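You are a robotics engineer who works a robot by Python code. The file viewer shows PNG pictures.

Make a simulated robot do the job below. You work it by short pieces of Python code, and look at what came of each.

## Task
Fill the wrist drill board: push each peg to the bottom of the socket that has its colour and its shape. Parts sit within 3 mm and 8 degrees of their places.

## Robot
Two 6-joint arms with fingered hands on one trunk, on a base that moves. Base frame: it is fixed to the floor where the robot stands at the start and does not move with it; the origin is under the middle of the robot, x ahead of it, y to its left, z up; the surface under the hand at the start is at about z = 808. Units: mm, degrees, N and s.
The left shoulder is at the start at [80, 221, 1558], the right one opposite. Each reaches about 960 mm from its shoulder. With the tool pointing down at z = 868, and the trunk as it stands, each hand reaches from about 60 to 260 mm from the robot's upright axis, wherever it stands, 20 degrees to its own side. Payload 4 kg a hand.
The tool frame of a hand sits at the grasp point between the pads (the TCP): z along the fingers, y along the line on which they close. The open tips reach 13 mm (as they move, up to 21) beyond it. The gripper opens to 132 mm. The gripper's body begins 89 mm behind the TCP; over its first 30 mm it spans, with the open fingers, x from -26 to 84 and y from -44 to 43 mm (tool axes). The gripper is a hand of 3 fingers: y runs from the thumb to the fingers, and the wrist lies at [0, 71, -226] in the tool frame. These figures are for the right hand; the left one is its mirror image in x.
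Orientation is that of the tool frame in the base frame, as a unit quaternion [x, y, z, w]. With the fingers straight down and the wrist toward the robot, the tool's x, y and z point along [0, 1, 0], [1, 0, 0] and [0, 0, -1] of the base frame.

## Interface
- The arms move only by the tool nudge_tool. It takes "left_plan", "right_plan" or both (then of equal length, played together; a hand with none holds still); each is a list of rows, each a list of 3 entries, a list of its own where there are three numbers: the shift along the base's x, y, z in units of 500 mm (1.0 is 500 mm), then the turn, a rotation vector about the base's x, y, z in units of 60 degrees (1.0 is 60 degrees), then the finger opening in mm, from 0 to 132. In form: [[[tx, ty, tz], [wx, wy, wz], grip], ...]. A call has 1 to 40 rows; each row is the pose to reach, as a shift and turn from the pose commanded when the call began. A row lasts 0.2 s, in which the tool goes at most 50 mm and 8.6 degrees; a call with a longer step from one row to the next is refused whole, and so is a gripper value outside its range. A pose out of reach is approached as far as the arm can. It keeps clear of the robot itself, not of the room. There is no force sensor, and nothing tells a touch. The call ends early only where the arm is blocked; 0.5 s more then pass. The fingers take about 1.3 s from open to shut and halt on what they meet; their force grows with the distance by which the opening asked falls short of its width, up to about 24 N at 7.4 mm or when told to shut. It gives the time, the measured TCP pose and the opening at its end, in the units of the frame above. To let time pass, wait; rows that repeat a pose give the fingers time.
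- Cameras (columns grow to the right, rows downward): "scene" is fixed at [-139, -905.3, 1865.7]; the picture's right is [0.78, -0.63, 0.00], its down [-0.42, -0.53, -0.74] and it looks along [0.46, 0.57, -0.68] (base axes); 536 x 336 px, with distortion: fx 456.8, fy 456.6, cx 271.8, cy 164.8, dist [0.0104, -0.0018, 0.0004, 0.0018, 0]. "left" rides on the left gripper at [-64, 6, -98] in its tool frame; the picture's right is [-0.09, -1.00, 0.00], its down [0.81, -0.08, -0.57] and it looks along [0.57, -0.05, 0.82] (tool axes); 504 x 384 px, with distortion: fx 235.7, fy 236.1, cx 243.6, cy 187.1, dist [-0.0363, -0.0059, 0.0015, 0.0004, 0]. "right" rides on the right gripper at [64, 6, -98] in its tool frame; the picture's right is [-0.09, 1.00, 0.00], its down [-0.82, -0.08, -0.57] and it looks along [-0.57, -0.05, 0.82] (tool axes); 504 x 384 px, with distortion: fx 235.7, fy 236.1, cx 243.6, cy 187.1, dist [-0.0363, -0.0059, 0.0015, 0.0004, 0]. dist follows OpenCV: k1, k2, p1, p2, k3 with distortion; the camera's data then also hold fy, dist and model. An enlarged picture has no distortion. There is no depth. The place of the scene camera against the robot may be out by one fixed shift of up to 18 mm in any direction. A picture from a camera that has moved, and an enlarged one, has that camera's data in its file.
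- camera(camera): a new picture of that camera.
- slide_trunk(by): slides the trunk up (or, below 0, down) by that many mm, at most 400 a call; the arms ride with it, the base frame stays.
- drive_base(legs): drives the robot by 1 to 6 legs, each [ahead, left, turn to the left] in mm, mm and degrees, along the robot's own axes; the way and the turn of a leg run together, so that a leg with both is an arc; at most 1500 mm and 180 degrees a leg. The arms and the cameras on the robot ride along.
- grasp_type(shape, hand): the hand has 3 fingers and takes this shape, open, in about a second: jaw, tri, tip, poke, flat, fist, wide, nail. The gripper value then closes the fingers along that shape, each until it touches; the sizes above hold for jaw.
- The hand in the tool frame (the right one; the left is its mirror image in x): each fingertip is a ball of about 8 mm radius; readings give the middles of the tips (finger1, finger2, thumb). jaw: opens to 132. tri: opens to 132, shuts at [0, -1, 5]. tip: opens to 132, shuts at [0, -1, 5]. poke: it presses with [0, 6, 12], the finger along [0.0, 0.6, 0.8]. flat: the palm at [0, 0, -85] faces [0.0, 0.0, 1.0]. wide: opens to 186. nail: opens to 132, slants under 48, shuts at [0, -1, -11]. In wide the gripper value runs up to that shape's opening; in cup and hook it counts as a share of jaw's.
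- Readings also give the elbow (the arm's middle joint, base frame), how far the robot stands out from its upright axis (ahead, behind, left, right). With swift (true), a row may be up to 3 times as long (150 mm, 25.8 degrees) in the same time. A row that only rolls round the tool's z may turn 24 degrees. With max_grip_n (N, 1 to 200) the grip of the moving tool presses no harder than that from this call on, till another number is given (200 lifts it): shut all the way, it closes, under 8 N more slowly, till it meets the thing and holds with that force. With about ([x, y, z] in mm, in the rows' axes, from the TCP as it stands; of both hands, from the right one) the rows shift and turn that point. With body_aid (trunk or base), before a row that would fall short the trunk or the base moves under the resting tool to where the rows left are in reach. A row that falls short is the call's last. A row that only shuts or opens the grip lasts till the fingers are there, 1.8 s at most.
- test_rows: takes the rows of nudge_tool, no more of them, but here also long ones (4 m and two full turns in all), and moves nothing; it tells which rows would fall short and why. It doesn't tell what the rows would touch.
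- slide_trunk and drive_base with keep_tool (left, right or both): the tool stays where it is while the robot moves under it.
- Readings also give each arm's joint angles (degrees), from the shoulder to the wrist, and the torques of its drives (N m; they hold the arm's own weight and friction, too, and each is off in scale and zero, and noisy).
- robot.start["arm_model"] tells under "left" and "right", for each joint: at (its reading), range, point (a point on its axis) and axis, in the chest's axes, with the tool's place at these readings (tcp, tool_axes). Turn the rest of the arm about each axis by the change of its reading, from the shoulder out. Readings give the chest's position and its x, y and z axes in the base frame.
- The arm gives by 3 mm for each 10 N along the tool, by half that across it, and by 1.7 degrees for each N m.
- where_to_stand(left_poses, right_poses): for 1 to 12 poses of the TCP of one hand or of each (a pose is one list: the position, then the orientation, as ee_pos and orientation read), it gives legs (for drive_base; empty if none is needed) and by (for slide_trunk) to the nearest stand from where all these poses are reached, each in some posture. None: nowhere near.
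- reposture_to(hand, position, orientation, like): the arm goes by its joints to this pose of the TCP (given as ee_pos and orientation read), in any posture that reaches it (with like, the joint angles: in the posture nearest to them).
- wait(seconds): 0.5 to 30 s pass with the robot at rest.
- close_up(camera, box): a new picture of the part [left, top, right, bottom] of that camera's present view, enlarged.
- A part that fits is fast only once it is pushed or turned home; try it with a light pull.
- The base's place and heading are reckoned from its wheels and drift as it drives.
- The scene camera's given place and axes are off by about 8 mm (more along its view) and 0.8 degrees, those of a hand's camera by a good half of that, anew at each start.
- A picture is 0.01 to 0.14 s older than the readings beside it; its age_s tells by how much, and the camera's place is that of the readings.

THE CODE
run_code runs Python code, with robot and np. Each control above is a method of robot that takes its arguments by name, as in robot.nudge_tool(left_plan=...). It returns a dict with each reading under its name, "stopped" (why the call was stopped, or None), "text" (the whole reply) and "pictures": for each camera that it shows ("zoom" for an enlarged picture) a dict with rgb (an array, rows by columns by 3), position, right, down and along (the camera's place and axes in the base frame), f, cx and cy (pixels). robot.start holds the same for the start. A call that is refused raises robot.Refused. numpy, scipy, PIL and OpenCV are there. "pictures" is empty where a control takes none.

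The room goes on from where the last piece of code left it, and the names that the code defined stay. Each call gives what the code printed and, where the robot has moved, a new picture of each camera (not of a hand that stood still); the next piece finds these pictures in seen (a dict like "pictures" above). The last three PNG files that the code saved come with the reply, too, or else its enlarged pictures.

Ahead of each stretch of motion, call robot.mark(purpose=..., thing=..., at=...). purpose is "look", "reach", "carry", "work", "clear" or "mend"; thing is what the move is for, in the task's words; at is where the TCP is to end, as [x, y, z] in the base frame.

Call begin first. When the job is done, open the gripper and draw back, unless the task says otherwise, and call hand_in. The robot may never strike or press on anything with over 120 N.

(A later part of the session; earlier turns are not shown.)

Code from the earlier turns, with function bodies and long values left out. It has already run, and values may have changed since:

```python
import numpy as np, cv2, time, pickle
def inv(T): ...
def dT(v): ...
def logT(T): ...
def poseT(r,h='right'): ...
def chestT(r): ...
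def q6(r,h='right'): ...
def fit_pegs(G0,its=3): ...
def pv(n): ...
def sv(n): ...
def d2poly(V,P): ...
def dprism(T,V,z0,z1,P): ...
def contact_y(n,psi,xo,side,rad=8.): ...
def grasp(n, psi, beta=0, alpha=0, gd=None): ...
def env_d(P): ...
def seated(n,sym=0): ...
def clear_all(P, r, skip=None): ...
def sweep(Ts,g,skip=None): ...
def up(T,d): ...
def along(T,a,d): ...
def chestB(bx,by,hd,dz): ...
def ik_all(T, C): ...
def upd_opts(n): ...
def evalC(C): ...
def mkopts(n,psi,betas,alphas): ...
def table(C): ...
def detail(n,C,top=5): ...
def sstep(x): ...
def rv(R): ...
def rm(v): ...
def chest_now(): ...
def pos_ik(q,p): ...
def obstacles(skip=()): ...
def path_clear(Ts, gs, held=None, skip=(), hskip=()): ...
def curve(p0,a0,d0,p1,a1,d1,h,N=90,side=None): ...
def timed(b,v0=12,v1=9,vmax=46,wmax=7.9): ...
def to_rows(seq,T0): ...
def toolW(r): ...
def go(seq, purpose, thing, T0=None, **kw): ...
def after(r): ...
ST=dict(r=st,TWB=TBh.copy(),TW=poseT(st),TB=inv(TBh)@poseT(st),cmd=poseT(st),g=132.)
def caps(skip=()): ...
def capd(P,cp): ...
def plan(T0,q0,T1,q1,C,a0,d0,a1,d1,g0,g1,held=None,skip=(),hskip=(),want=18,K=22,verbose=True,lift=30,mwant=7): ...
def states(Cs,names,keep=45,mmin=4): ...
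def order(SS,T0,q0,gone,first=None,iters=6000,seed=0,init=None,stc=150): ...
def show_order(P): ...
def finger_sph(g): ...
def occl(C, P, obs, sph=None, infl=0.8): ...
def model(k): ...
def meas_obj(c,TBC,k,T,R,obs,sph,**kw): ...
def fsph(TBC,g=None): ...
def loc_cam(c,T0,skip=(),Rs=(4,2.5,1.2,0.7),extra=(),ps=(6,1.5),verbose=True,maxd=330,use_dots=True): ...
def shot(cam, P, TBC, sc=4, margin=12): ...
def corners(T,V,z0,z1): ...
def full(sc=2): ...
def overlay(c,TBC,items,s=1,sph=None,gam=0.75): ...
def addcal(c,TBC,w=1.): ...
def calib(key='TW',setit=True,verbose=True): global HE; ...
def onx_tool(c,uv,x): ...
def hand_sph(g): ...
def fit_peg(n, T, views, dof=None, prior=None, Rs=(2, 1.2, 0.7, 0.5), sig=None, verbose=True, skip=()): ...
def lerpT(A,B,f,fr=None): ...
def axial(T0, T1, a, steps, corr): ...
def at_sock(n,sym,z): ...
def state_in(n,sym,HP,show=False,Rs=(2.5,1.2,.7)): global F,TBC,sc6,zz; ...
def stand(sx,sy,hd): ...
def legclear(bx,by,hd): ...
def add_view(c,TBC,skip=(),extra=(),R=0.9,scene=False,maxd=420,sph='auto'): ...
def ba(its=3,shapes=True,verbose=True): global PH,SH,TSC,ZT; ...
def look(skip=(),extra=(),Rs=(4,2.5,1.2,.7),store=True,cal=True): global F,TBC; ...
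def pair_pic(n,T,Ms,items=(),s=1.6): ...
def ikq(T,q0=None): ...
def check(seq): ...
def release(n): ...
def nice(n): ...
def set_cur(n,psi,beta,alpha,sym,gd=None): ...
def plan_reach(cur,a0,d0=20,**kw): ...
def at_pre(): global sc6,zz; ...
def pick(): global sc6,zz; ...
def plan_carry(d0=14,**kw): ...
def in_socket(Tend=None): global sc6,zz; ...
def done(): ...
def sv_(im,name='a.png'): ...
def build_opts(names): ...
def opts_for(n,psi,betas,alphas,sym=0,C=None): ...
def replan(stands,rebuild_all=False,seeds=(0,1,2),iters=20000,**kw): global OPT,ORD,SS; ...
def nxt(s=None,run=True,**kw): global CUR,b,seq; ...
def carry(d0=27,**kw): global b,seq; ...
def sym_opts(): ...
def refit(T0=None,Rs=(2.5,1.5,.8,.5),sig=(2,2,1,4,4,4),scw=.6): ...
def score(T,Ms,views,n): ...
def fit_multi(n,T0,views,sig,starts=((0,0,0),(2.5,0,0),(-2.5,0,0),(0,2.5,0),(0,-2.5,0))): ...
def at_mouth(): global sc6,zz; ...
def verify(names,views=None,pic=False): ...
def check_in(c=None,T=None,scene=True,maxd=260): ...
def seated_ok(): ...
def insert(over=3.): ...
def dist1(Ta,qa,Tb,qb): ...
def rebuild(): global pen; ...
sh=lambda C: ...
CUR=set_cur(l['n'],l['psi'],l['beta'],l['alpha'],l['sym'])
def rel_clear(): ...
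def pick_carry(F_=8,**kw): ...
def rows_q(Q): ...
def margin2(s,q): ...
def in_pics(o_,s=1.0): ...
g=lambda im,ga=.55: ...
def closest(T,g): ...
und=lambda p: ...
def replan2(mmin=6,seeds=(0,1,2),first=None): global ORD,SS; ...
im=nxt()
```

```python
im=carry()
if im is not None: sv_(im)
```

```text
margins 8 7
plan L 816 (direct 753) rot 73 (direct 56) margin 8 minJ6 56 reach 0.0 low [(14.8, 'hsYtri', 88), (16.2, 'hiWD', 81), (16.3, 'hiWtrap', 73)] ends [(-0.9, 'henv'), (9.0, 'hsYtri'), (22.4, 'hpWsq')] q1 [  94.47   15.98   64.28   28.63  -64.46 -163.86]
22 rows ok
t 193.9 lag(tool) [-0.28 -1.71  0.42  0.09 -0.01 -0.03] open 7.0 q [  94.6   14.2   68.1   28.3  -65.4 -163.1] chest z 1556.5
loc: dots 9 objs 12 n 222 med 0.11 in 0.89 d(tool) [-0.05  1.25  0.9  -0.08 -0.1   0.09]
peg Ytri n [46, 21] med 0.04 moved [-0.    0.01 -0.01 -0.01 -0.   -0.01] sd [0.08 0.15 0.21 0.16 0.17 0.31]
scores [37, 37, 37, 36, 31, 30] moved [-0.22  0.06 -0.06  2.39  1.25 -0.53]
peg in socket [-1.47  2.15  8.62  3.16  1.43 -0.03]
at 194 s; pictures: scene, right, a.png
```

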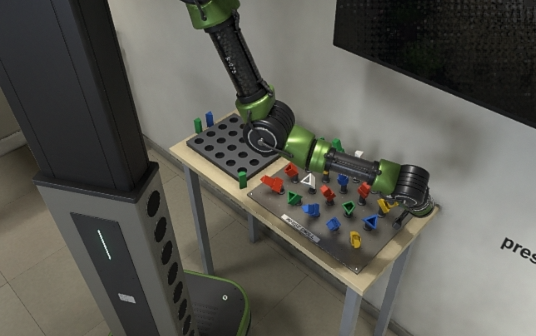

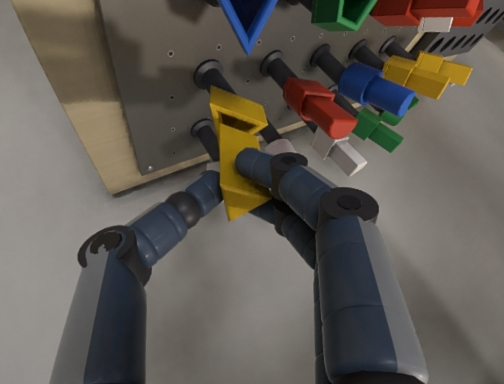

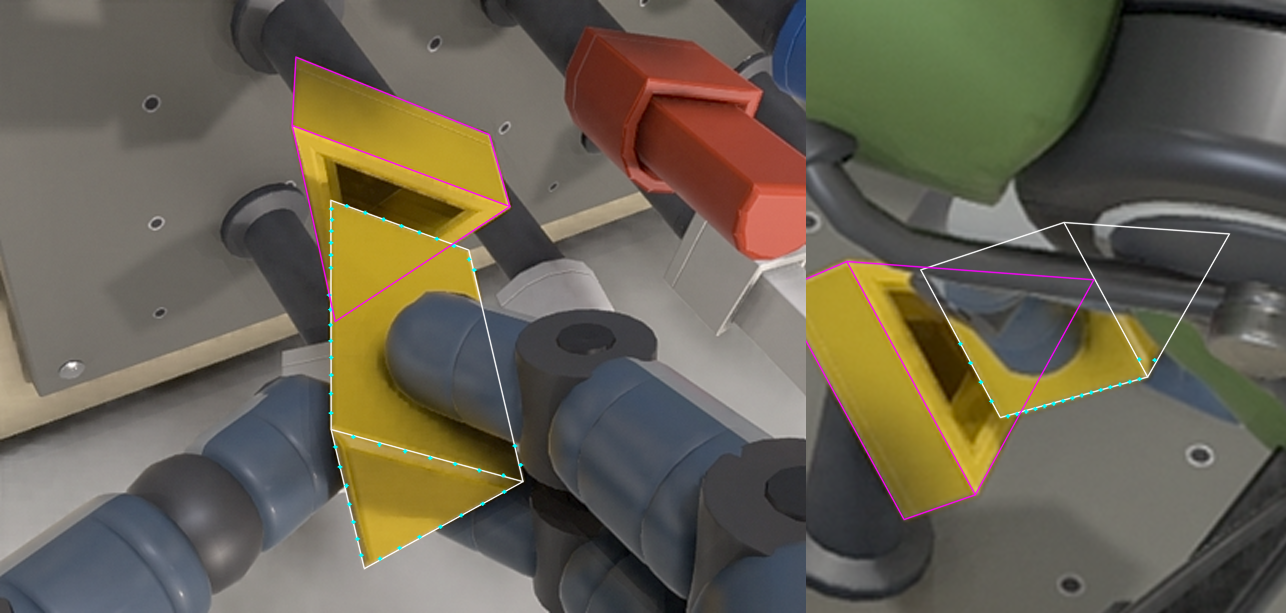

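```python
sv_(insert())
```

```text
t 196.2 lag(tool) [-0.07 -0.79 -0.91  0.26 -0.22  0.05] open 6.8 q [  91.4   14.8   63.8   25.5  -61.6 -162.5] chest z 1558.1
dtq [-0.78 -2.18 -0.05 -1.51 -0.45 -0.19  0.01] give [ 0.21  0.92 -1.33]
loc: dots 9 objs 13 n 212 med 0.10 in 0.87 d(tool) [-1.21 -0.39 -0.14 -0.22 -0.07 -0.03]
tool vs target [-0.87 -0.71 -2.39  0.04 -0.18 -0.04]
peg Ytri n [32, 13] med 0.03 moved [-0.34 -0.3   0.4  -0.77  0.01  0.24] sd [0.13 0.3  0.21 0.52 0.29 0.35]
PEG IN SOCKET [  0.11   0.37 -23.17  -0.59   0.05   0.26]
at 196 s; pictures: scene, right, a.png
```

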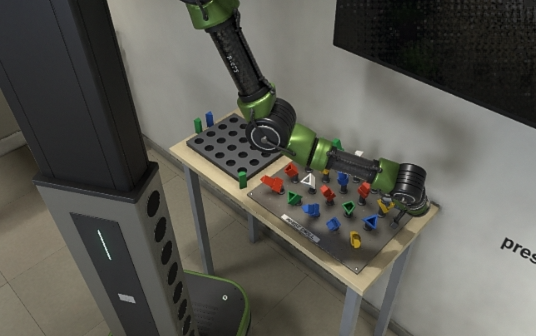

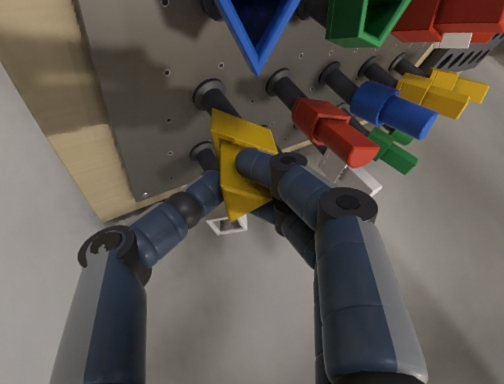

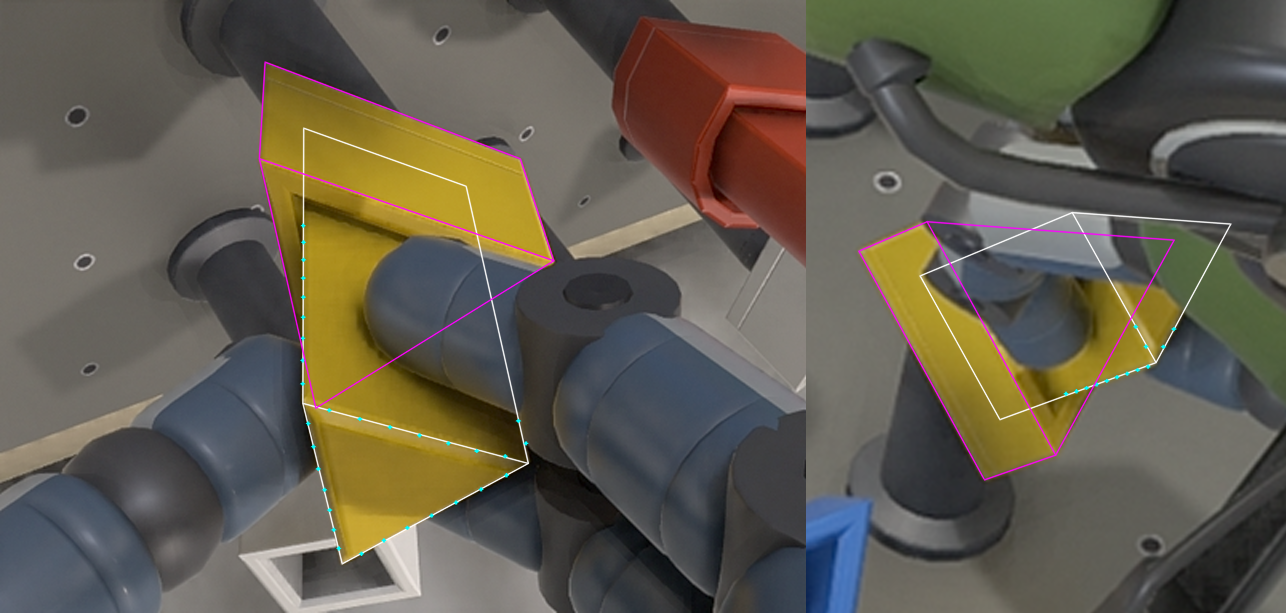

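```python
assert rel_clear(); done()
im=nxt()
if im is not None: sv_(im)
```

```text
release room [(16, 'sYtri'), (31, 'sBtri'), (43, 'iRD')]
t 197.5 lag(tool) [-1.49 -0.29  0.72  0.01 -0.11  0.03] open 33.4 q [  91.3   14.6   63.8   25.5  -61.5 -162.4] chest z 1556.6
plan L 746 (direct 669) rot 67 (direct 66) margin 10 minJ6 62 reach 0.0 low [(15.2, 'iYtri', 12), (17.3, 'iGsq', 46), (23.7, 'env', 88)] ends [(5.4, 'iYtri'), (12.9, 'pWsq'), (13.8, 'sYtri')] q1 [ -13.38   24.13   53.04  -36.44  -66.74 -100.  ]
Wsq 20 rows ok
t 202.9 lag(tool) [ 0.46 -2.3  -1.31 -0.12 -0.06  0.31] open 28.1 q [ -13.3   23.7   54.   -36.   -67.3 -100.5] chest z 1556.6
loc: dots 0 objs 3 n 79 med 0.03 in 1.00 d(tool) [-1.8   0.38 -0.1  -0.09 -0.   -0.14]
peg Wsq n [54, 73] med 0.08 moved [-0.03  0.11  0.    0.   -0.   -0.22] sd [0.04 0.06 0.29]
tool vs target [-0.25 -0.56 -1.35 -0.2   0.04 -0.11]
clear [(11.2, 'pRtrap'), (19.9, 'env')]
at 203 s; pictures: scene, right, a.png
```

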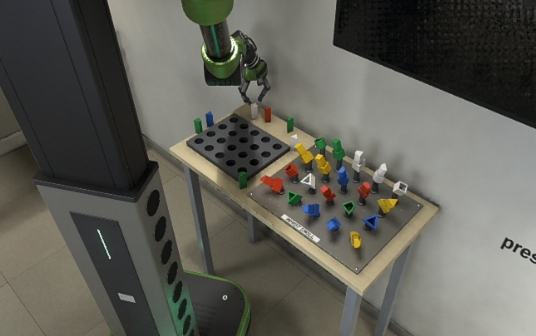

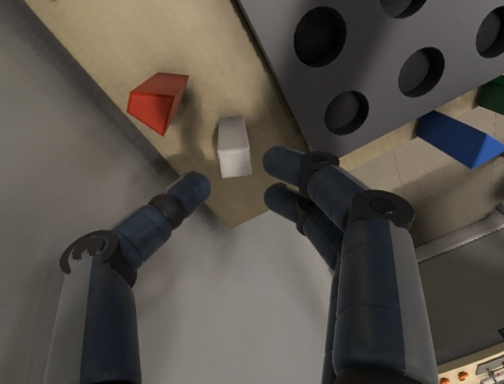

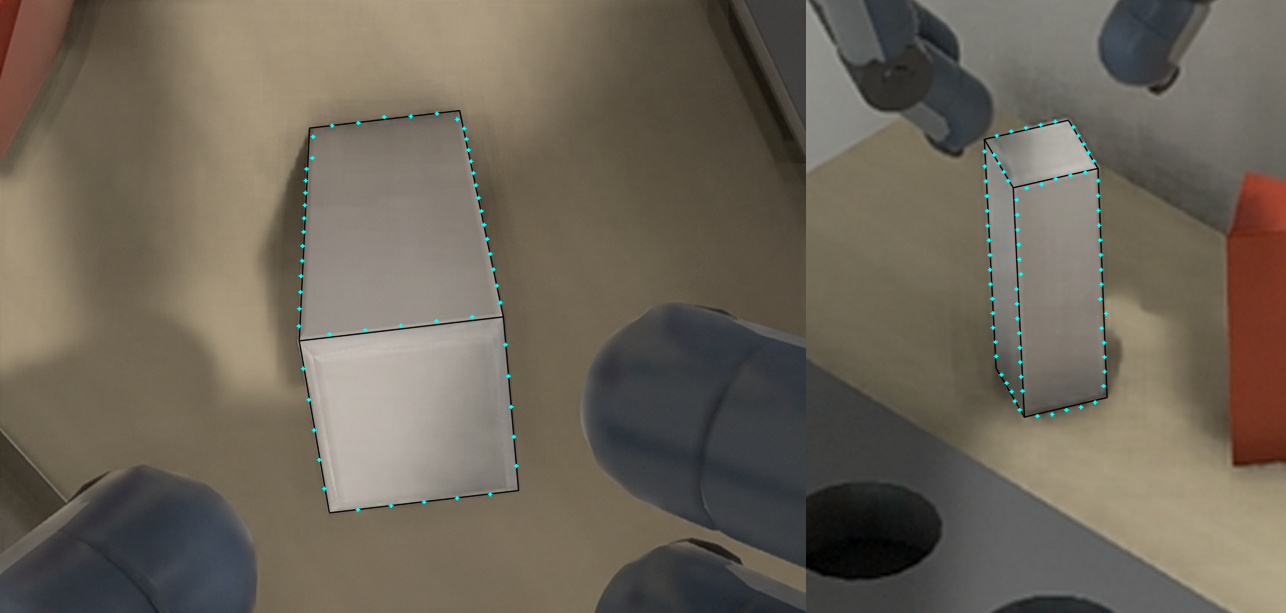

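```python
pick_carry(7)
```

```text
t 205.4 lag(tool) [-0.17 -1.77 -0.07  0.08  0.    0.2 ] open 15.7 q [-13.5  27.   42.1 -39.  -60.5 -94.3] chest z 1556.6
[[11.7, 16.7, 5.0], [-12.1, 14.5, 6.0], [-0.1, -15.7, 3.0]] w 18.4
loc: dots 0 objs 2 n 43 med 0.03 in 1.00 d(tool) [-0.7  -0.08 -1.05 -0.36  0.1  -0.12]
tool vs target [ 0.42  0.03  0.36 -0.12  0.2  -0.09]
peg Wsq n [47, 49] med 0.05 moved [-0.39 -0.29  1.49 -0.04 -1.5  -6.29] sd [0.05 0.13 0.18 0.14 0.09 0.31]
in hand [-0.56  1.01 -1.77  1.61 -0.6   6.37]
margins -1 -2
plan L 745 (direct 683) rot 53 (direct 45) margin -1 minJ6 61 reach 0.0 low [(17.0, 'hiBD', 68), (17.4, 'hiGsq', 58), (17.6, 'hiYsq', 59)] ends [(-0.1, 'henv'), (9.0, 'hsWsq'), (12.3, 'pRtrap')] q1 [  80.47   31.29   48.23   18.65  -66.04 -173.11]
20 rows ok
t 210.6 lag(tool) [-1.88  0.3   0.92  0.1   0.02  0.15] open 14.5 q [  80.    30.6   49.6   18.1  -66.2 -172.4] chest z 1556.6
loc: dots 12 objs 12 n 206 med 0.11 in 0.86 d(tool) [ 0.41 -1.41 -0.09 -0.01  0.1   0.04]
peg Wsq n [45, 46] med 0.04 moved [ 0.    0.01 -0.02 -0.01  0.   -0.01] sd [0.05 0.1  0.15 0.12 0.09 0.36]
scores [52, 52, 48, 44, 44, 42] moved [-0.32  0.87 -0.42 -1.48  0.85 -1.8 ]
peg in socket [-0.47 -1.04  7.1  -1.33  0.43 -1.86]
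[[11.9, 15.3, 4.7], [-12.1, 14.5, 6.0], [-0.5, -14.8, 4.4]]
  in: RD score 29 [  0.32   0.25 -22.77   0.66   0.44   0.45]
  in: Ytri score 23 [  0.45   0.17 -22.85   0.28   0.24   0.23]
at 211 s; pictures: scene, right, a.png
```

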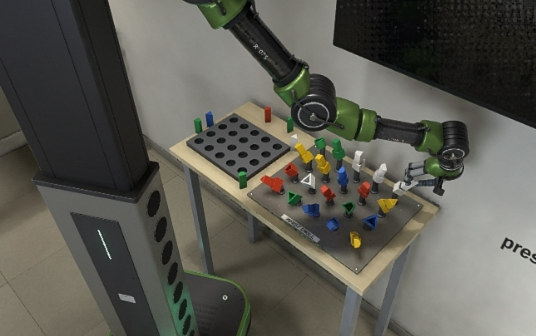

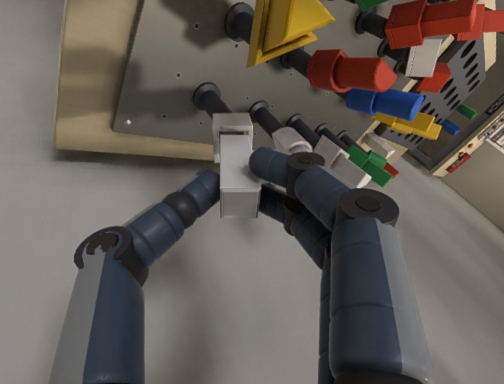

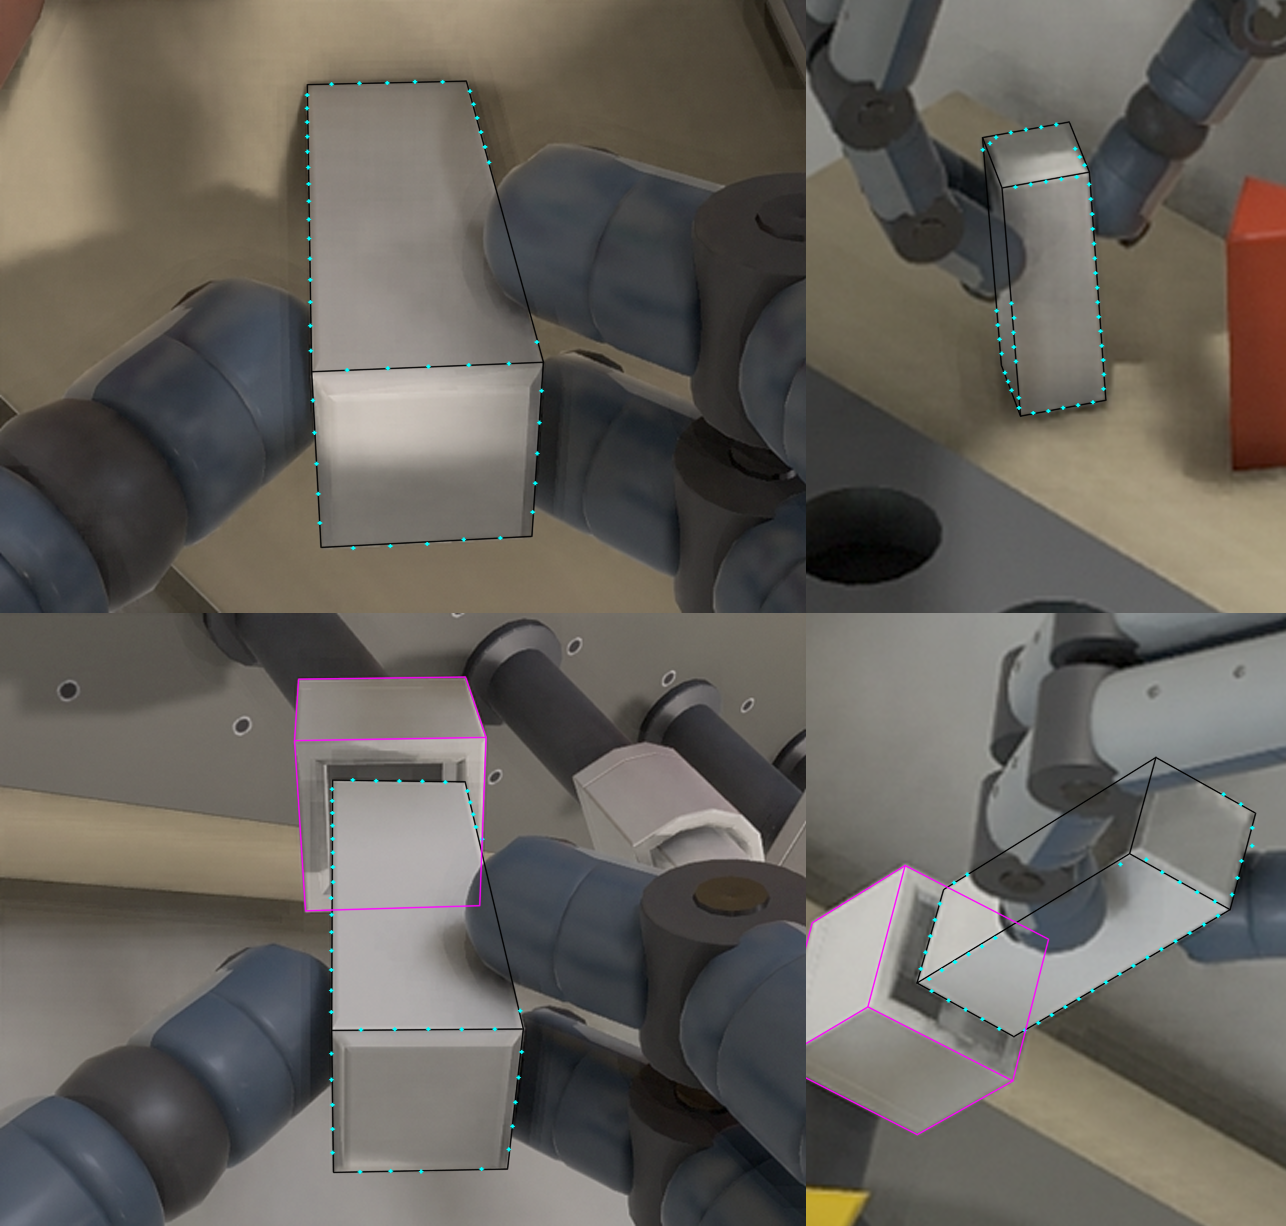

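```python
import inspect
print([ (j.get('range')) for j in (robot.start['arm_model']['right']['joints'] if 'joints' in robot.start['arm_model']['right'] else [])])
print(robot.start['arm_model']['right'].keys())
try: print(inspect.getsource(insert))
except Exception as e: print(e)
```

```text
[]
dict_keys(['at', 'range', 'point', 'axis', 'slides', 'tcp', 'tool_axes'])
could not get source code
at 211 s; pictures: none, as the robot has not moved
```

```python
print(robot.start['arm_model']['right']['range'])
import subprocess
print(subprocess.run("grep -n -A32 '^def insert' lib*.py | tail -60; grep -n -A14 '^def check(' lib*.py | tail -30; grep -n -A16 'def margin' lib*.py | tail -20",shell=True,capture_output=True,text=True).stdout)
```

```text
[[-107.0, 107.0], [-66.0, 124.0], [0.0, 0.0], [2.0, 147.0], [-164.0, 164.0], [-115.0, 115.0], [-172.0, 172.0]]
lib12.py:110:def insert(over=3.):
lib12.py-111-    global zz,sc6
lib12.py-112-    n=CUR['n'];HP=CUR['HP'];sym=CUR['sym']; a=SOCK[n][:3,2]; ze=-DEPTH-over; Tend=at_sock(n,sym,ze)@inv(HP); z0=logT(inv(at_sock(n,sym,0))@CUR['T'])[2]
lib12.py-113-    lat=np.linalg.norm(logT(inv(at_sock(n,sym,0))@CUR['T'])[:2]); zs=np.array(([min(5,z0-1),1] if lat<2.5 else [min(6,z0-.7),3.5,.5])+[-3,-9,-16,-22,ze]); Ts=axial(ST['TB'],Tend,a,(z0-zs)/(z0-ze),[1]*8); tq=np.array(ST['r']['right_joint torques']); lag0=logT(inv(ST['cmd'])@ST['TW'])
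lib12.py-114-    r=go([(T,0) for T in Ts],'work',nice(n)); print('dtq',np.array(r['right_joint torques'])-tq,'give',(logT(inv(ST['cmd'])@ST['TW'])-lag0)[:3])
lib12.py-115-    return in_socket(Tend)
lib12.py-116-def in_socket(Tend=None):
lib12.py-117-    global zz,sc6
lib12.py-118-    n=CUR['n'];HP=CUR['HP'];sym=CUR['sym']
lib12.py-119-    look(skip=('p'+n,),extra=[('p'+n,ST['TB']@HP,pv(n),0,PH)],Rs=(3,2,1.2,.7),store=False); Tp=ST['TB']@HP
lib12.py-120-    if Tend is not None: print('tool vs target',logT(inv(Tend)@ST['TB']))
lib12.py-121-    P=np.r_[corners(Tp,pv(n),0,PH),corners(*model('s'+n))]; zz=shot('right',P,TBC,5);sc6=shot('scene',P,TSC,6)
lib12.py-122-    T,Ms=fit_peg(n,Tp,[(zz,TBC,1),(sc6,TSC,.6)],Rs=(1.5,1,.6,.5),sig=np.array([.4,.4,1,1,1,2])); CUR['T']=T; v=logT(inv(at_sock(n,sym,0))@T); CUR['v']=v
lib12.py-123-    print('PEG IN SOCKET',v); return pair_pic(n,T,Ms,[('s'+n,*model('s'+n))])
lib12.py-124-def done():
lib12.py-125-    n=CUR['n']; SYMD[n]=CUR['sym']; DONE[n]=seated(n,CUR['sym']); release(n)
lib12.py-126-def sv_(im,name='a.png'): Image.fromarray(im).save(name)
--
lib13.py:34:def insert(over=3.):
lib13.py-35-    n=CUR['n'];HP=CUR['HP'];sym=CUR['sym']; a=SOCK[n][:3,2]; ze=-DEPTH-over; v=logT(inv(at_sock(n,sym,0))@CUR['T']); z0=v[2]; lat=np.linalg.norm(v[:2]); rot=np.linalg.norm(v[3:])
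lib13.py-36-    if rot>6: k=int(np.ceil(rot/7)); zs=list(np.linspace(z0,min(4.5,z0-1),k+1)[1:])+[2,-1]; cs=list(np.arange(1,k+1)/k)
lib13.py-37-    elif lat>2.5: zs=[min(6,z0-.7),3.5,.5]; cs=[1]
lib13.py-38-    else: zs=[min(5,z0-1),1]; cs=[1]
lib13.py-39-    zs+=[-4,-10,-16,-22,ze]; cs+=[1]*(len(zs)-len(cs))
lib13.py-40-    Ts=[at_sock(n,sym,0)@dT([*(v[:2]*(1-c)),z,*(v[3:]*(1-c))])@inv(HP) for z,c in zip(zs,cs)]
lib13.py-41-    tq=np.array(ST['r']['right_joint torques']); lag0=logT(inv(ST['cmd'])@ST['TW'])
lib13.py-42-    r=go([(T,0) for T in Ts],'work',nice(n)); print('dtq',np.array(r['right_joint torques'])-tq,'give',(logT(inv(ST['cmd'])@ST['TW'])-lag0)[:3])
lib13.py-43-    return in_socket(Ts[-1])
lib13.py-44-
lib13.py-45-def dist1(Ta,qa,Tb,qb):
lib13.py-46-    dp=np.linalg.norm(Ta[:,None,:3,3]-Tb[None,:,:3,3],axis=-1); s=np.linspace(0,1,5)
lib13.py-47-    Q=qa[:,None,None]+(qb[None,:,None]-qa[:,None,None])*s[:,None]; R=AR.fk(Q.reshape(-1,6))[0].reshape(len(qa),len(qb),5,3,3)
lib13.py-48-    tr=np.einsum('abkij,abkij->abk',R[:,:,1:],R[:,:,:-1]); rot=np.degrees(np.arccos(np.clip((tr-1)/2,-1,1))).sum(-1)
lib13.py-49-    return dp+3.0*rot+0.4*np.linalg.norm(qa[:,None,3:]-qb[None,:,3:],axis=-1)
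lib12.py:71:def check(seq):
lib12.py-72-    T0=ST['TB']
lib12.py-73-    tx=robot.test_rows(right_plan=to_rows(seq[:40],T0))['text'].split('\n')[0]
lib12.py-74-    if 'every row is in reach' not in tx: print(tx); return False
lib12.py-75-    return True
lib12.py-76-def release(n):
lib12.py-77-    g=min(CUR['o']+6,40); go([(ST['TB'],g)],'clear',nice(n))
lib12.py-78-def nice(n): return {'R':'red','G':'green','B':'blue','Y':'yellow','W':'white'}[n[0]]+' '+{'sq':'square','tri':'triangle','trap':'trapezoid','D':'D'}[n[1:]]+' peg'
lib12.py-79-def set_cur(n,psi,beta,alpha,sym,gd=None):
lib12.py-80-    Gt,w,o=grasp(n,psi,beta,alpha,gd); return dict(n=n,psi=psi,beta=beta,alpha=alpha,sym=sym,G=Gt,w=w,o=o)
lib12.py-81-PRE=34.
lib12.py-82-def plan_reach(cur,a0,d0=20,**kw):
lib12.py-83-    n=cur['n']; T1=up(PEG[n]@cur['G'],PRE); q1,m=ikq(T1)
lib12.py-84-    b=plan(ST['TB'],q6(ST['r']),T1,q1,chest_now(),a0,d0,Z_,4,ST['g'],cur['o'],**kw); return b,timed(b)
lib12.py-85-def at_pre():
lib3.py:26:    def margin(s,q): return np.minimum(q-s.rg[:,0],s.rg[:,1]-q)
lib3.py-27-def poseT(r,h='right'): return mkT(Rot.from_quat(r[h+'_orientation']).as_matrix(),r[h+'_ee_pos'])
lib3.py-28-def chestT(r):
lib3.py-29-    U,_,V=np.linalg.svd(np.array(r['chest axes']).T); return mkT(U@V,r['chest position'])
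lib3.py-30-def q6(r,h='right'): return np.array(r[h+'_joint angles'])[[0,1,3,4,5,6]]
at 211 s; pictures: none, as the robot has not moved
```

```python
n=CUR['n'];HP=CUR['HP'];sym=CUR['sym']; v=logT(inv(at_sock(n,sym,0))@CUR['T']); print(v, q6(ST['r']), ikq(ST['TB']))
print('lag',logT(inv(ST['cmd'])@ST['TW']))
for yaw in (0,-1,-1.86,-2.5):
    print(yaw,[np.round(ikq(at_sock(n,sym,0)@dT([0,0,z,0,0,yaw])@inv(HP))[0][5],1) for z in (5,1,-10,-23,-26)])
for yaw in (0,-1,-1.86):
    Ts=[at_sock(n,sym,0)@dT([0,0,z,0,0,yaw])@inv(HP) for z in (5,1,-4,-10,-16,-22,-26)]
    print(yaw,robot.test_rows(right_plan=to_rows([(T,0) for T in Ts],ST['TB']))['text'][:600])
print(pv(n)); print(model('s'+n)[1:])
print(subprocess.run("grep -n -A14 '^def to_rows' lib*.py | tail -20; grep -n -A22 '^def go(' lib*.py | tail -30",shell=True,capture_output=True,text=True).stdout)
```

```text
[-0.47 -1.04  7.1  -1.33  0.43 -1.86] [  80.    30.6   49.6   18.1  -66.2 -172.4] (array([  80.01,   30.62,   49.57,   18.1 ,  -66.19, -172.41]), np.float64(-0.4088847421988362))
lag [-1.88  0.3   0.92  0.1   0.02  0.15]
0 [np.float64(-174.7), np.float64(-174.8), np.float64(-175.0), np.float64(-175.2), np.float64(-175.3)]
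-1 [np.float64(-173.6), np.float64(-173.6), np.float64(-173.7), np.float64(-173.9), np.float64(-174.0)]
-1.86 [np.float64(-172.5), np.float64(-172.6), np.float64(-172.7), np.float64(-172.9), np.float64(-172.9)]
-2.5 [np.float64(-171.8), np.float64(-171.8), np.float64(-171.9), np.float64(-172.1), np.float64(-172.1)]
0 right hand would fall short: row 2, 3, 4, 5, 6, 7 (row 2: joint 6 at its end (1 is at the shoulder); short by 5.0 mm and 2.0 degrees; another posture of the arm reaches the last pose; with body_aid the robot looks for a place from which the rows are in reach)
right fingertips at the last pose, as now bent (base frame): [[720.0, -411.0, 909.0], [738.0, -397.0, 917.0], [749.0, -423.0, 901.0]]
-1 right hand would fall short: row 3, 4, 5, 6, 7 (row 3: joint 6 at its end (1 is at the shoulder); short by 6.0 mm and 1.0 degrees; another posture of the arm reaches the last pose; with body_aid the robot looks for a place from which the rows are in reach)
right fingertips at the last pose, as now bent (base frame): [[720.0, -411.0, 909.0], [739.0, -397.0, 917.0], [749.0, -423.0, 901.0]]
-1.86 every row is in reach
right fingertips at the last pose, as now bent (base frame): [[721.0, -411.0, 909.0], [739.0, -397.0, 917.0], [749.0, -424.0, 901.0]]
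[[-9.43 -9.43]
 [ 9.43 -9.43]
 [ 9.43  9.43]
 [-9.43  9.43]]
(array([[-13.97, -13.97],
       [ 13.97, -13.97],
       [ 13.97,  13.97],
       [-13.97,  13.97]]), np.float64(-28.85249137962295), 0)
lib5.py:86:def to_rows(seq,T0):
lib5.py-87-    Rw=ST['TWB'][:3,:3]; rows=[]; prev=np.zeros(3)
lib5.py-88-    for T,g in seq:
lib5.py-89-        w=Rw@rv(T[:3,:3]@T0[:3,:3].T); a=np.linalg.norm(w)
lib5.py-90-        if a>1e-6:
lib5.py-91-            w2=w*(1-2*np.pi/a)
lib5.py-92-            if np.linalg.norm(w2-prev)<np.linalg.norm(w-prev): w=w2
lib5.py-93-        prev=w; rows.append([(Rw@(T[:3,3]-T0[:3,3])/500).tolist(),(np.degrees(w)/60).tolist(),float(np.clip(g,0,132))])
lib5.py-94-    return rows
lib5.py-95-def toolW(r):
lib5.py-96-    c=r['pictures'].get('right'); return poseT(r)
lib5.py-97-def go(seq,purpose,thing,T0=None,**kw):
lib5.py-98-    # seq of (tool pose in board frame, grip); T0 = board pose that the present commanded pose stands for
lib5.py-99-    T0=ST['TB'] if T0 is None else T0
lib5.py-100-    robot.mark(purpose=purpose,thing=thing,at=[float(x) for x in (ST['TWB']@seq[-1][0])[:3,3]])
lib5.py:97:def go(seq,purpose,thing,T0=None,**kw):
lib5.py-98-    # seq of (tool pose in board frame, grip); T0 = board pose that the present commanded pose stands for
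lib5.py-99-    T0=ST['TB'] if T0 is None else T0
lib5.py-100-    robot.mark(purpose=purpose,thing=thing,at=[float(x) for x in (ST['TWB']@seq[-1][0])[:3,3]])
lib5.py-101-    while seq:
lib5.py-102-        part,seq=seq[:40],seq[40:]; rows=to_rows(part,T0)
lib5.py-103-        r=robot.nudge_tool(right_plan=rows,**kw); T0=part[-1][0]
lib5.py-104-        ST['cmd']=mkT(rm(np.radians(np.array(rows[-1][1])*60))@ST['cmd'][:3,:3],ST['cmd'][:3,3]+np.array(rows[-1][0])*500); ST['g']=rows[-1][2]
lib5.py-105-        if r['stopped']: print('STOPPED',r['stopped']); break
lib5.py-106-    after(r); return r
lib5.py-107-def after(r):
lib5.py-108-    ST['r']=r; ST['TW']=poseT(r); ST['TB']=inv(ST['TWB'])@ST['TW']; LOG.append({k:v for k,v in r.items() if k!='pictures'})
lib5.py-109-    print('t %.1f'%r['clock'],'lag(tool)',logT(inv(ST['cmd'])@ST['TW']),'open',r['right_opening'],'q',q6(r),'chest z',r['chest position'][2])
at 211 s; pictures: scene
```

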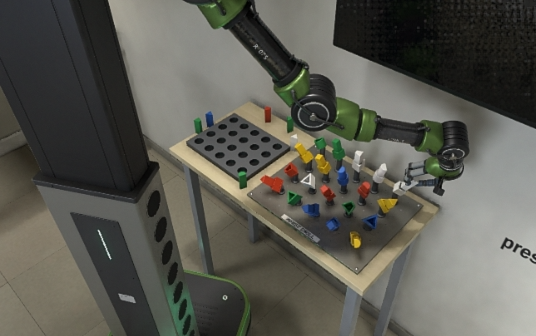

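```python
yaw=-2.2
Ts=[at_sock(n,sym,0)@dT([0,0,z,0,0,yaw])@inv(HP) for z in (4.5,1,-3,-9,-16,-22,-26)]
seq=[(T,0) for T in Ts]
if check(seq):
    tq=np.array(ST['r']['right_joint torques']); lag0=logT(inv(ST['cmd'])@ST['TW'])
    r=go(seq,'work',nice(n)); print('dtq',np.array(r['right_joint torques'])-tq,'give',(logT(inv(ST['cmd'])@ST['TW'])-lag0)[:3])
    sv_(in_socket(Ts[-1]))
```

```text
t 212.4 lag(tool) [-0.73 -1.07 -1.2   0.1   0.03  0.21] open 14.6 q [  79.3   29.6   46.4   19.4  -61.3 -172.5] chest z 1556.7
dtq [-0.55 -2.24  0.56 -1.31  0.1  -0.32 -0.07] give [ 1.15 -1.38 -2.11]
loc: dots 11 objs 12 n 173 med 0.12 in 0.84 d(tool) [-0.47  0.21 -0.75 -0.03  0.05  0.  ]
tool vs target [ 0.07  0.06 -2.68 -0.07  0.01  0.05]
peg Wsq n [30, 20] med 0.03 moved [ 0.04  0.23  0.4   0.3   0.02 -0.  ] sd [0.12 0.21 0.19 0.43 0.24 0.48]
PEG IN SOCKET [  0.15   0.25 -22.93   0.28   0.08  -2.25]
at 212 s; pictures: scene, right, a.png
```

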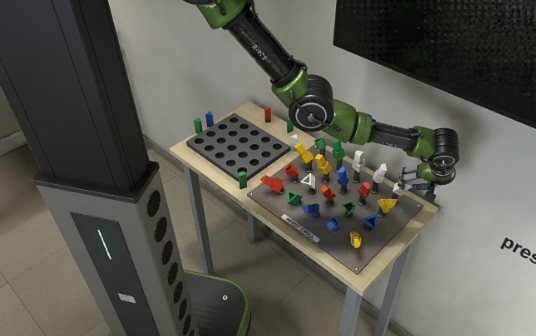

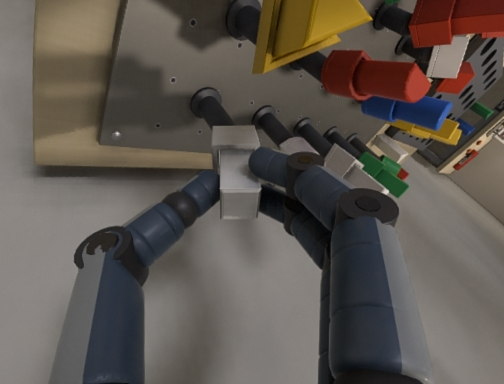

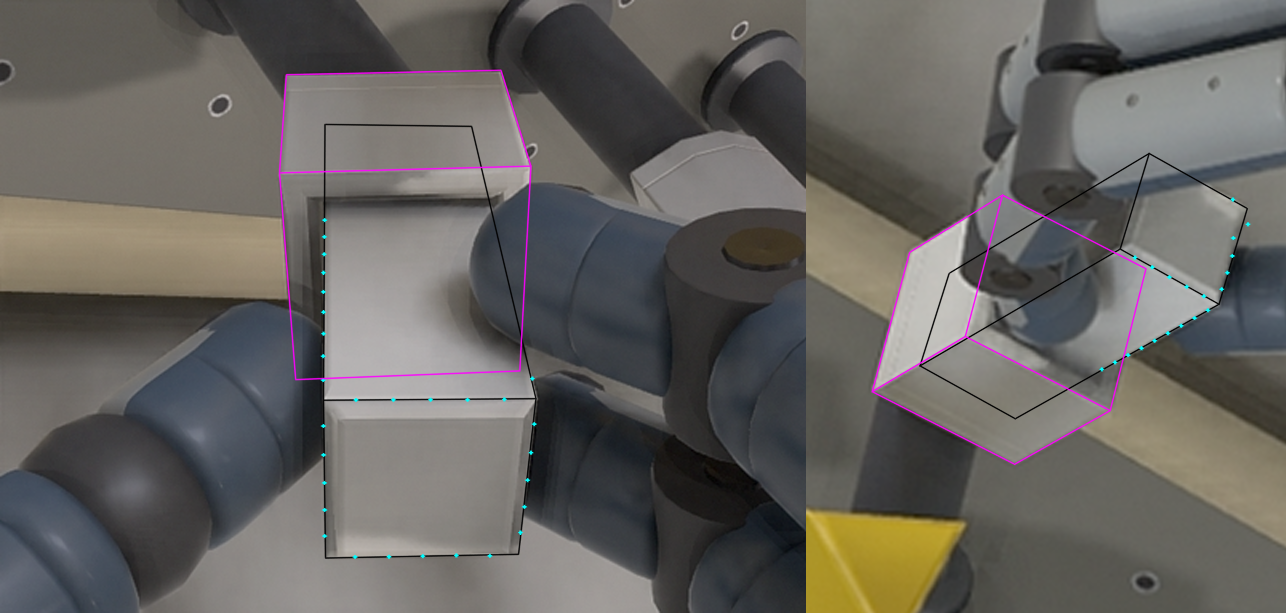

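```python
assert rel_clear(); done()
im=nxt()
if im is not None: sv_(im)
```

```text
release room [(13, 'sWsq'), (35, 'sYtri'), (38, 'iWD')]
t 213.6 lag(tool) [-1.41 -1.84 -0.47 -0.04  0.09  0.26] open 33.9 q [  79.2   29.5   46.2   19.4  -61.1 -172.4] chest z 1556.6
plan L 682 (direct 612) rot 40 (direct 32) margin -0 minJ6 61 reach 0.0 low [(13.3, 'iWsq', 12), (16.8, 'iGsq', 47), (17.3, 'env', 61)] ends [(5.2, 'iWsq'), (12.4, 'sWsq'), (12.8, 'pRtrap')] q1 [ -8.56  26.39  49.29 -36.63 -80.12 -78.97]
Rtrap 19 rows ok
t 218.7 lag(tool) [ 0.29 -1.24  0.82 -0.08 -0.18  0.16] open 30.6 q [ -8.3  25.5  50.7 -36.5 -80.1 -79.4] chest z 1556.7
loc: dots 0 objs 2 n 63 med 0.06 in 0.97 d(tool) [-0.61  0.95 -0.13 -0.06  0.06 -0.07]
peg Rtrap n [54, 50] med 0.07 moved [-0.14 -0.02  0.    0.    0.   -0.61] sd [0.08 0.04 0.31]
tool vs target [ 1.08  1.68  0.86 -0.1  -0.16 -0.81]
clear [(14.6, 'env'), (40.5, 'pGtri')]
at 219 s; pictures: scene, right, a.png
```

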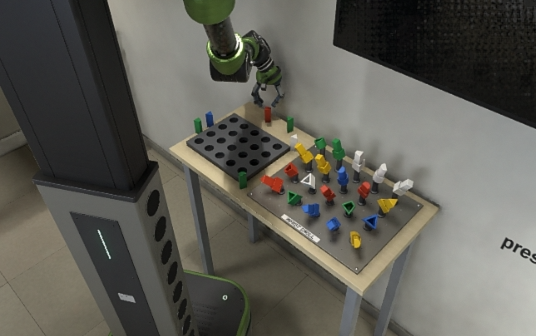

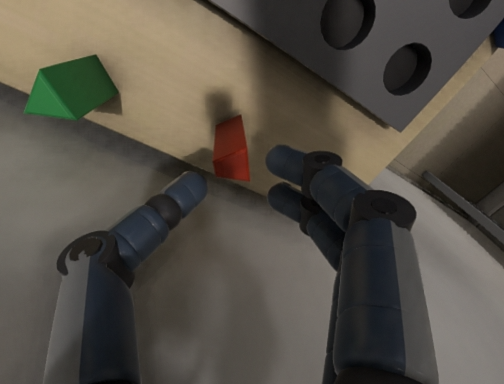

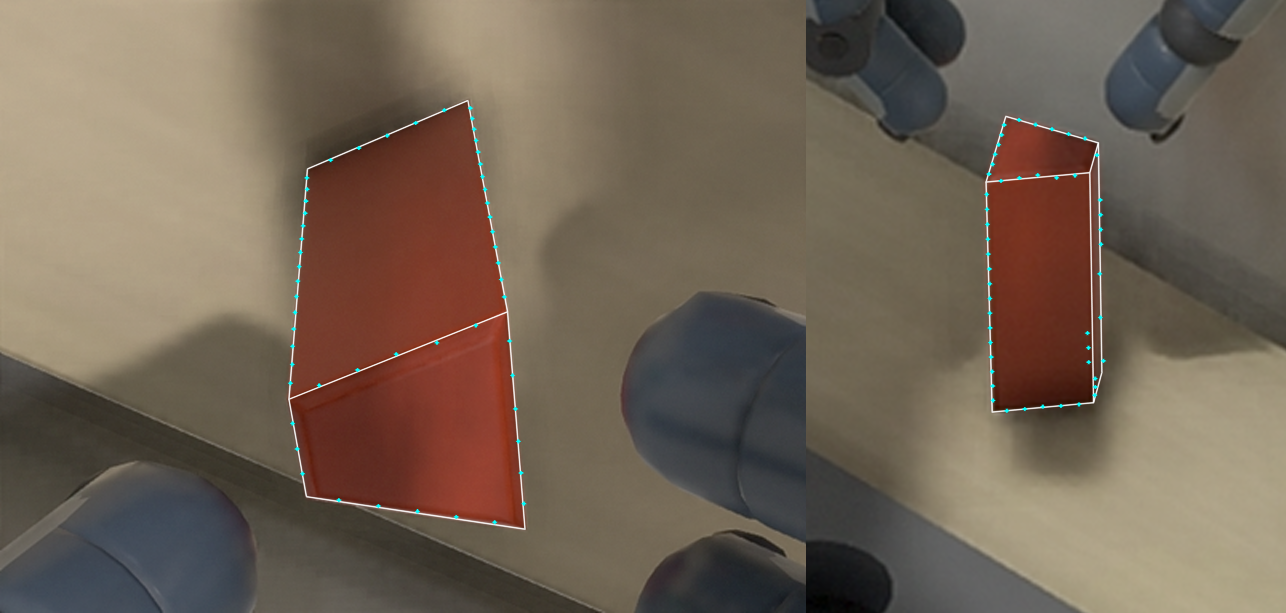

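```python
sv_(pick(10)); sym_opts()
```

```text
t 221.0 lag(tool) [-1.32 -3.    1.24  0.02  0.07  0.09] open 18.5 q [ -8.1  31.   35.3 -37.9 -72.9 -73.1] chest z 1556.7
[[12.6, 16.2, 4.7], [-12.3, 15.8, 5.0], [0.1, -17.5, 2.9]] w 20.8
loc: dots 0 objs 1 n 25 med 0.02 in 0.96 d(tool) [-0.4   1.25 -0.54 -0.32 -0.01  0.01]
tool vs target [-1.42 -1.52  0.29 -0.05  0.16  0.04]
peg Rtrap n [50, 43] med 0.05 moved [ 0.47  1.3   0.81 -0.61  0.21  0.66] sd [0.14 0.05 0.21 0.1  0.15 0.33]
in hand [ 1.57  0.05 -1.2  -0.57 -0.33 -0.72]
0 [18. 15.] [ -7. -27. 109.  -6. -86.  77.] (11, 'sRtrap')
at 221 s; pictures: scene, right, a.png
```

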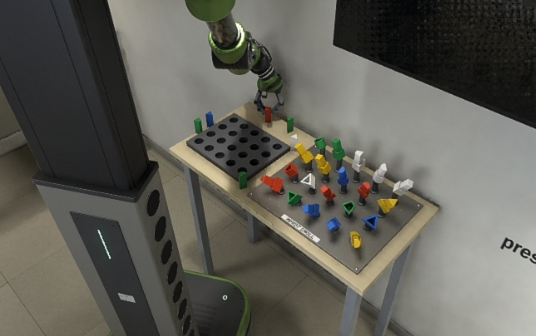

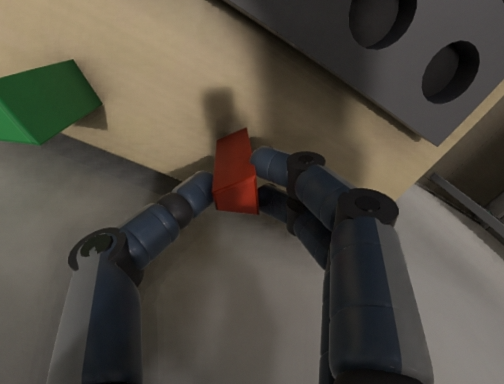

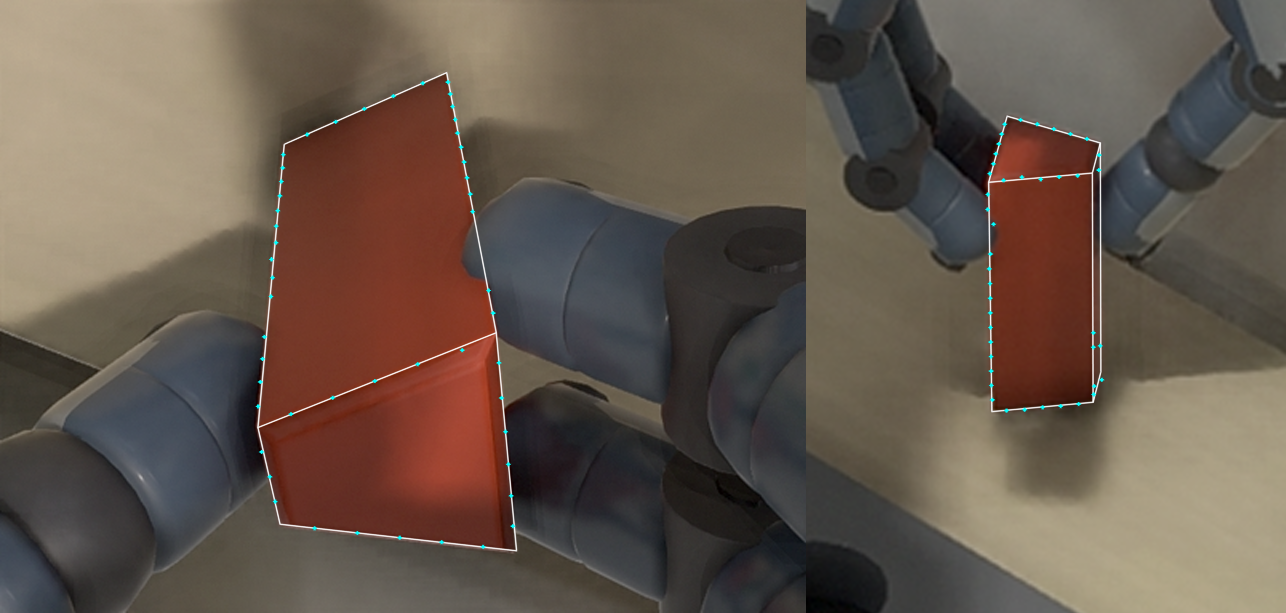

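```python
im=carry()
if im is not None: sv_(im)
```

```text
margins 18 15
plan L 367 (direct 336) rot 163 (direct 163) margin 13 minJ6 73 reach 0.0 low [(18.1, 'hsRtrap', 88), (23.2, 'henv', 36), (25.0, 'env', 12)] ends [(-0.7, 'henv'), (9.0, 'hsRtrap'), (12.6, 'env')] q1 [ -6.84 -27.32 108.53  -6.29 -86.4   76.47]
23 rows ok
t 226.3 lag(tool) [ 1.49  1.29 -0.25 -0.14  0.05 -0.08] open 17.9 q [ -6.7 -27.  108.7  -6.  -87.   76.1] chest z 1557.3
loc: dots 12 objs 14 n 275 med 0.14 in 0.88 d(tool) [-0.16  0.09  0.11  0.17 -0.07 -0.08]
peg Rtrap n [50, 60] med 0.05 moved [-0.    0.   -0.    0.01 -0.   -0.01] sd [0.07 0.04 0.1  0.1  0.14 0.3 ]
scores [50, 50, 50, 50, 49, 49] moved [-0.13 -0.04 -0.3   0.17 -0.29 -0.23]
peg in socket [ 0.04 -0.05 11.03  0.37 -0.22  0.04]
at 226 s; pictures: scene, right, a.png
```

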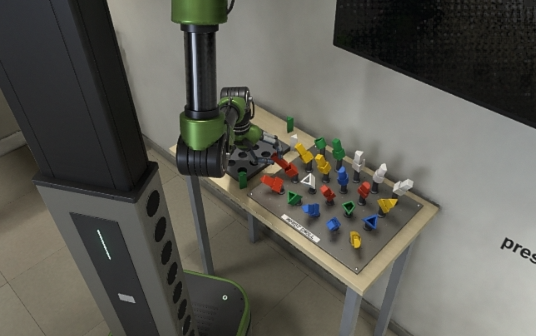

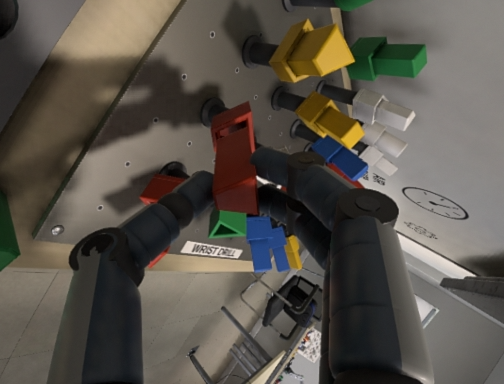

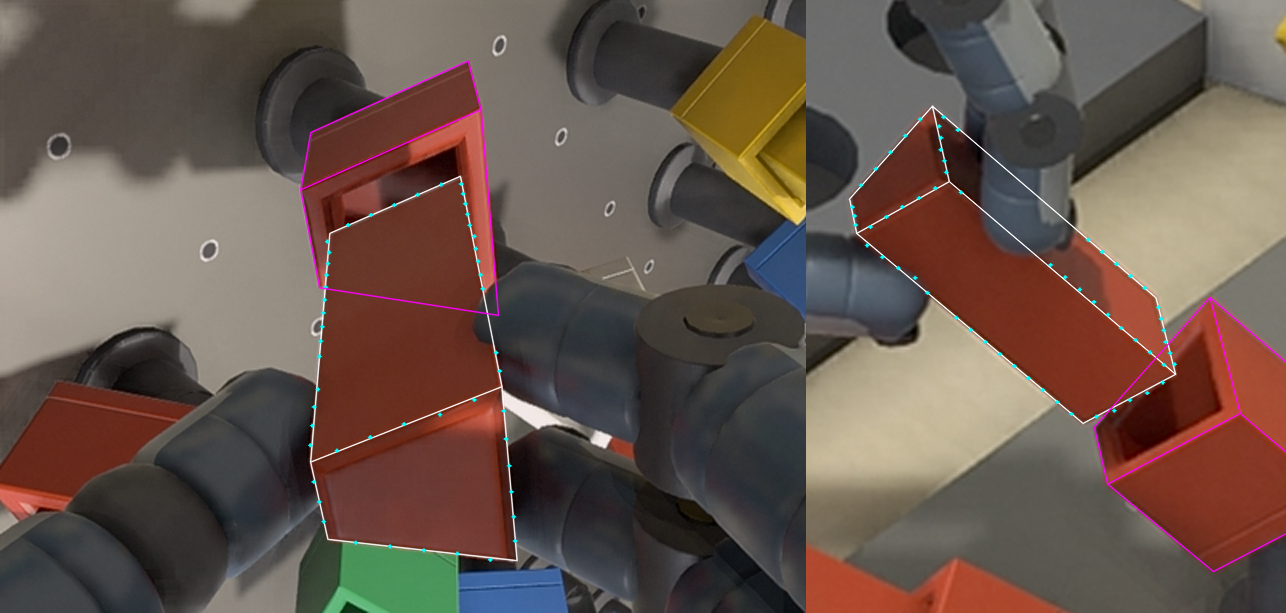

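```python
sv_(insert())
```

```text
t 228.1 lag(tool) [ 1.36  1.68 -2.34 -0.03 -0.07 -0.01] open 18.3 q [ -0.3 -25.2 102.7  -7.  -82.2  70.6] chest z 1556.6
dtq [ 1.57  0.18 -0.23 -1.69 -0.33 -0.04  0.07] give [-0.13  0.39 -2.09]
loc: dots 10 objs 16 n 314 med 0.11 in 0.89 d(tool) [-0.35 -0.46  0.04 -0.06  0.07  0.05]
tool vs target [-0.32 -0.11 -2.17 -0.1   0.02  0.2 ]
peg Rtrap n [33, 32] med 0.05 moved [ 0.43 -0.16  1.02 -0.14 -0.75 -0.08] sd [0.22 0.08 0.09 0.2  0.5  0.35]
PEG IN SOCKET [  0.52  -0.09 -22.81  -0.24  -0.77  -0.27]
at 228 s; pictures: scene, right, a.png
```

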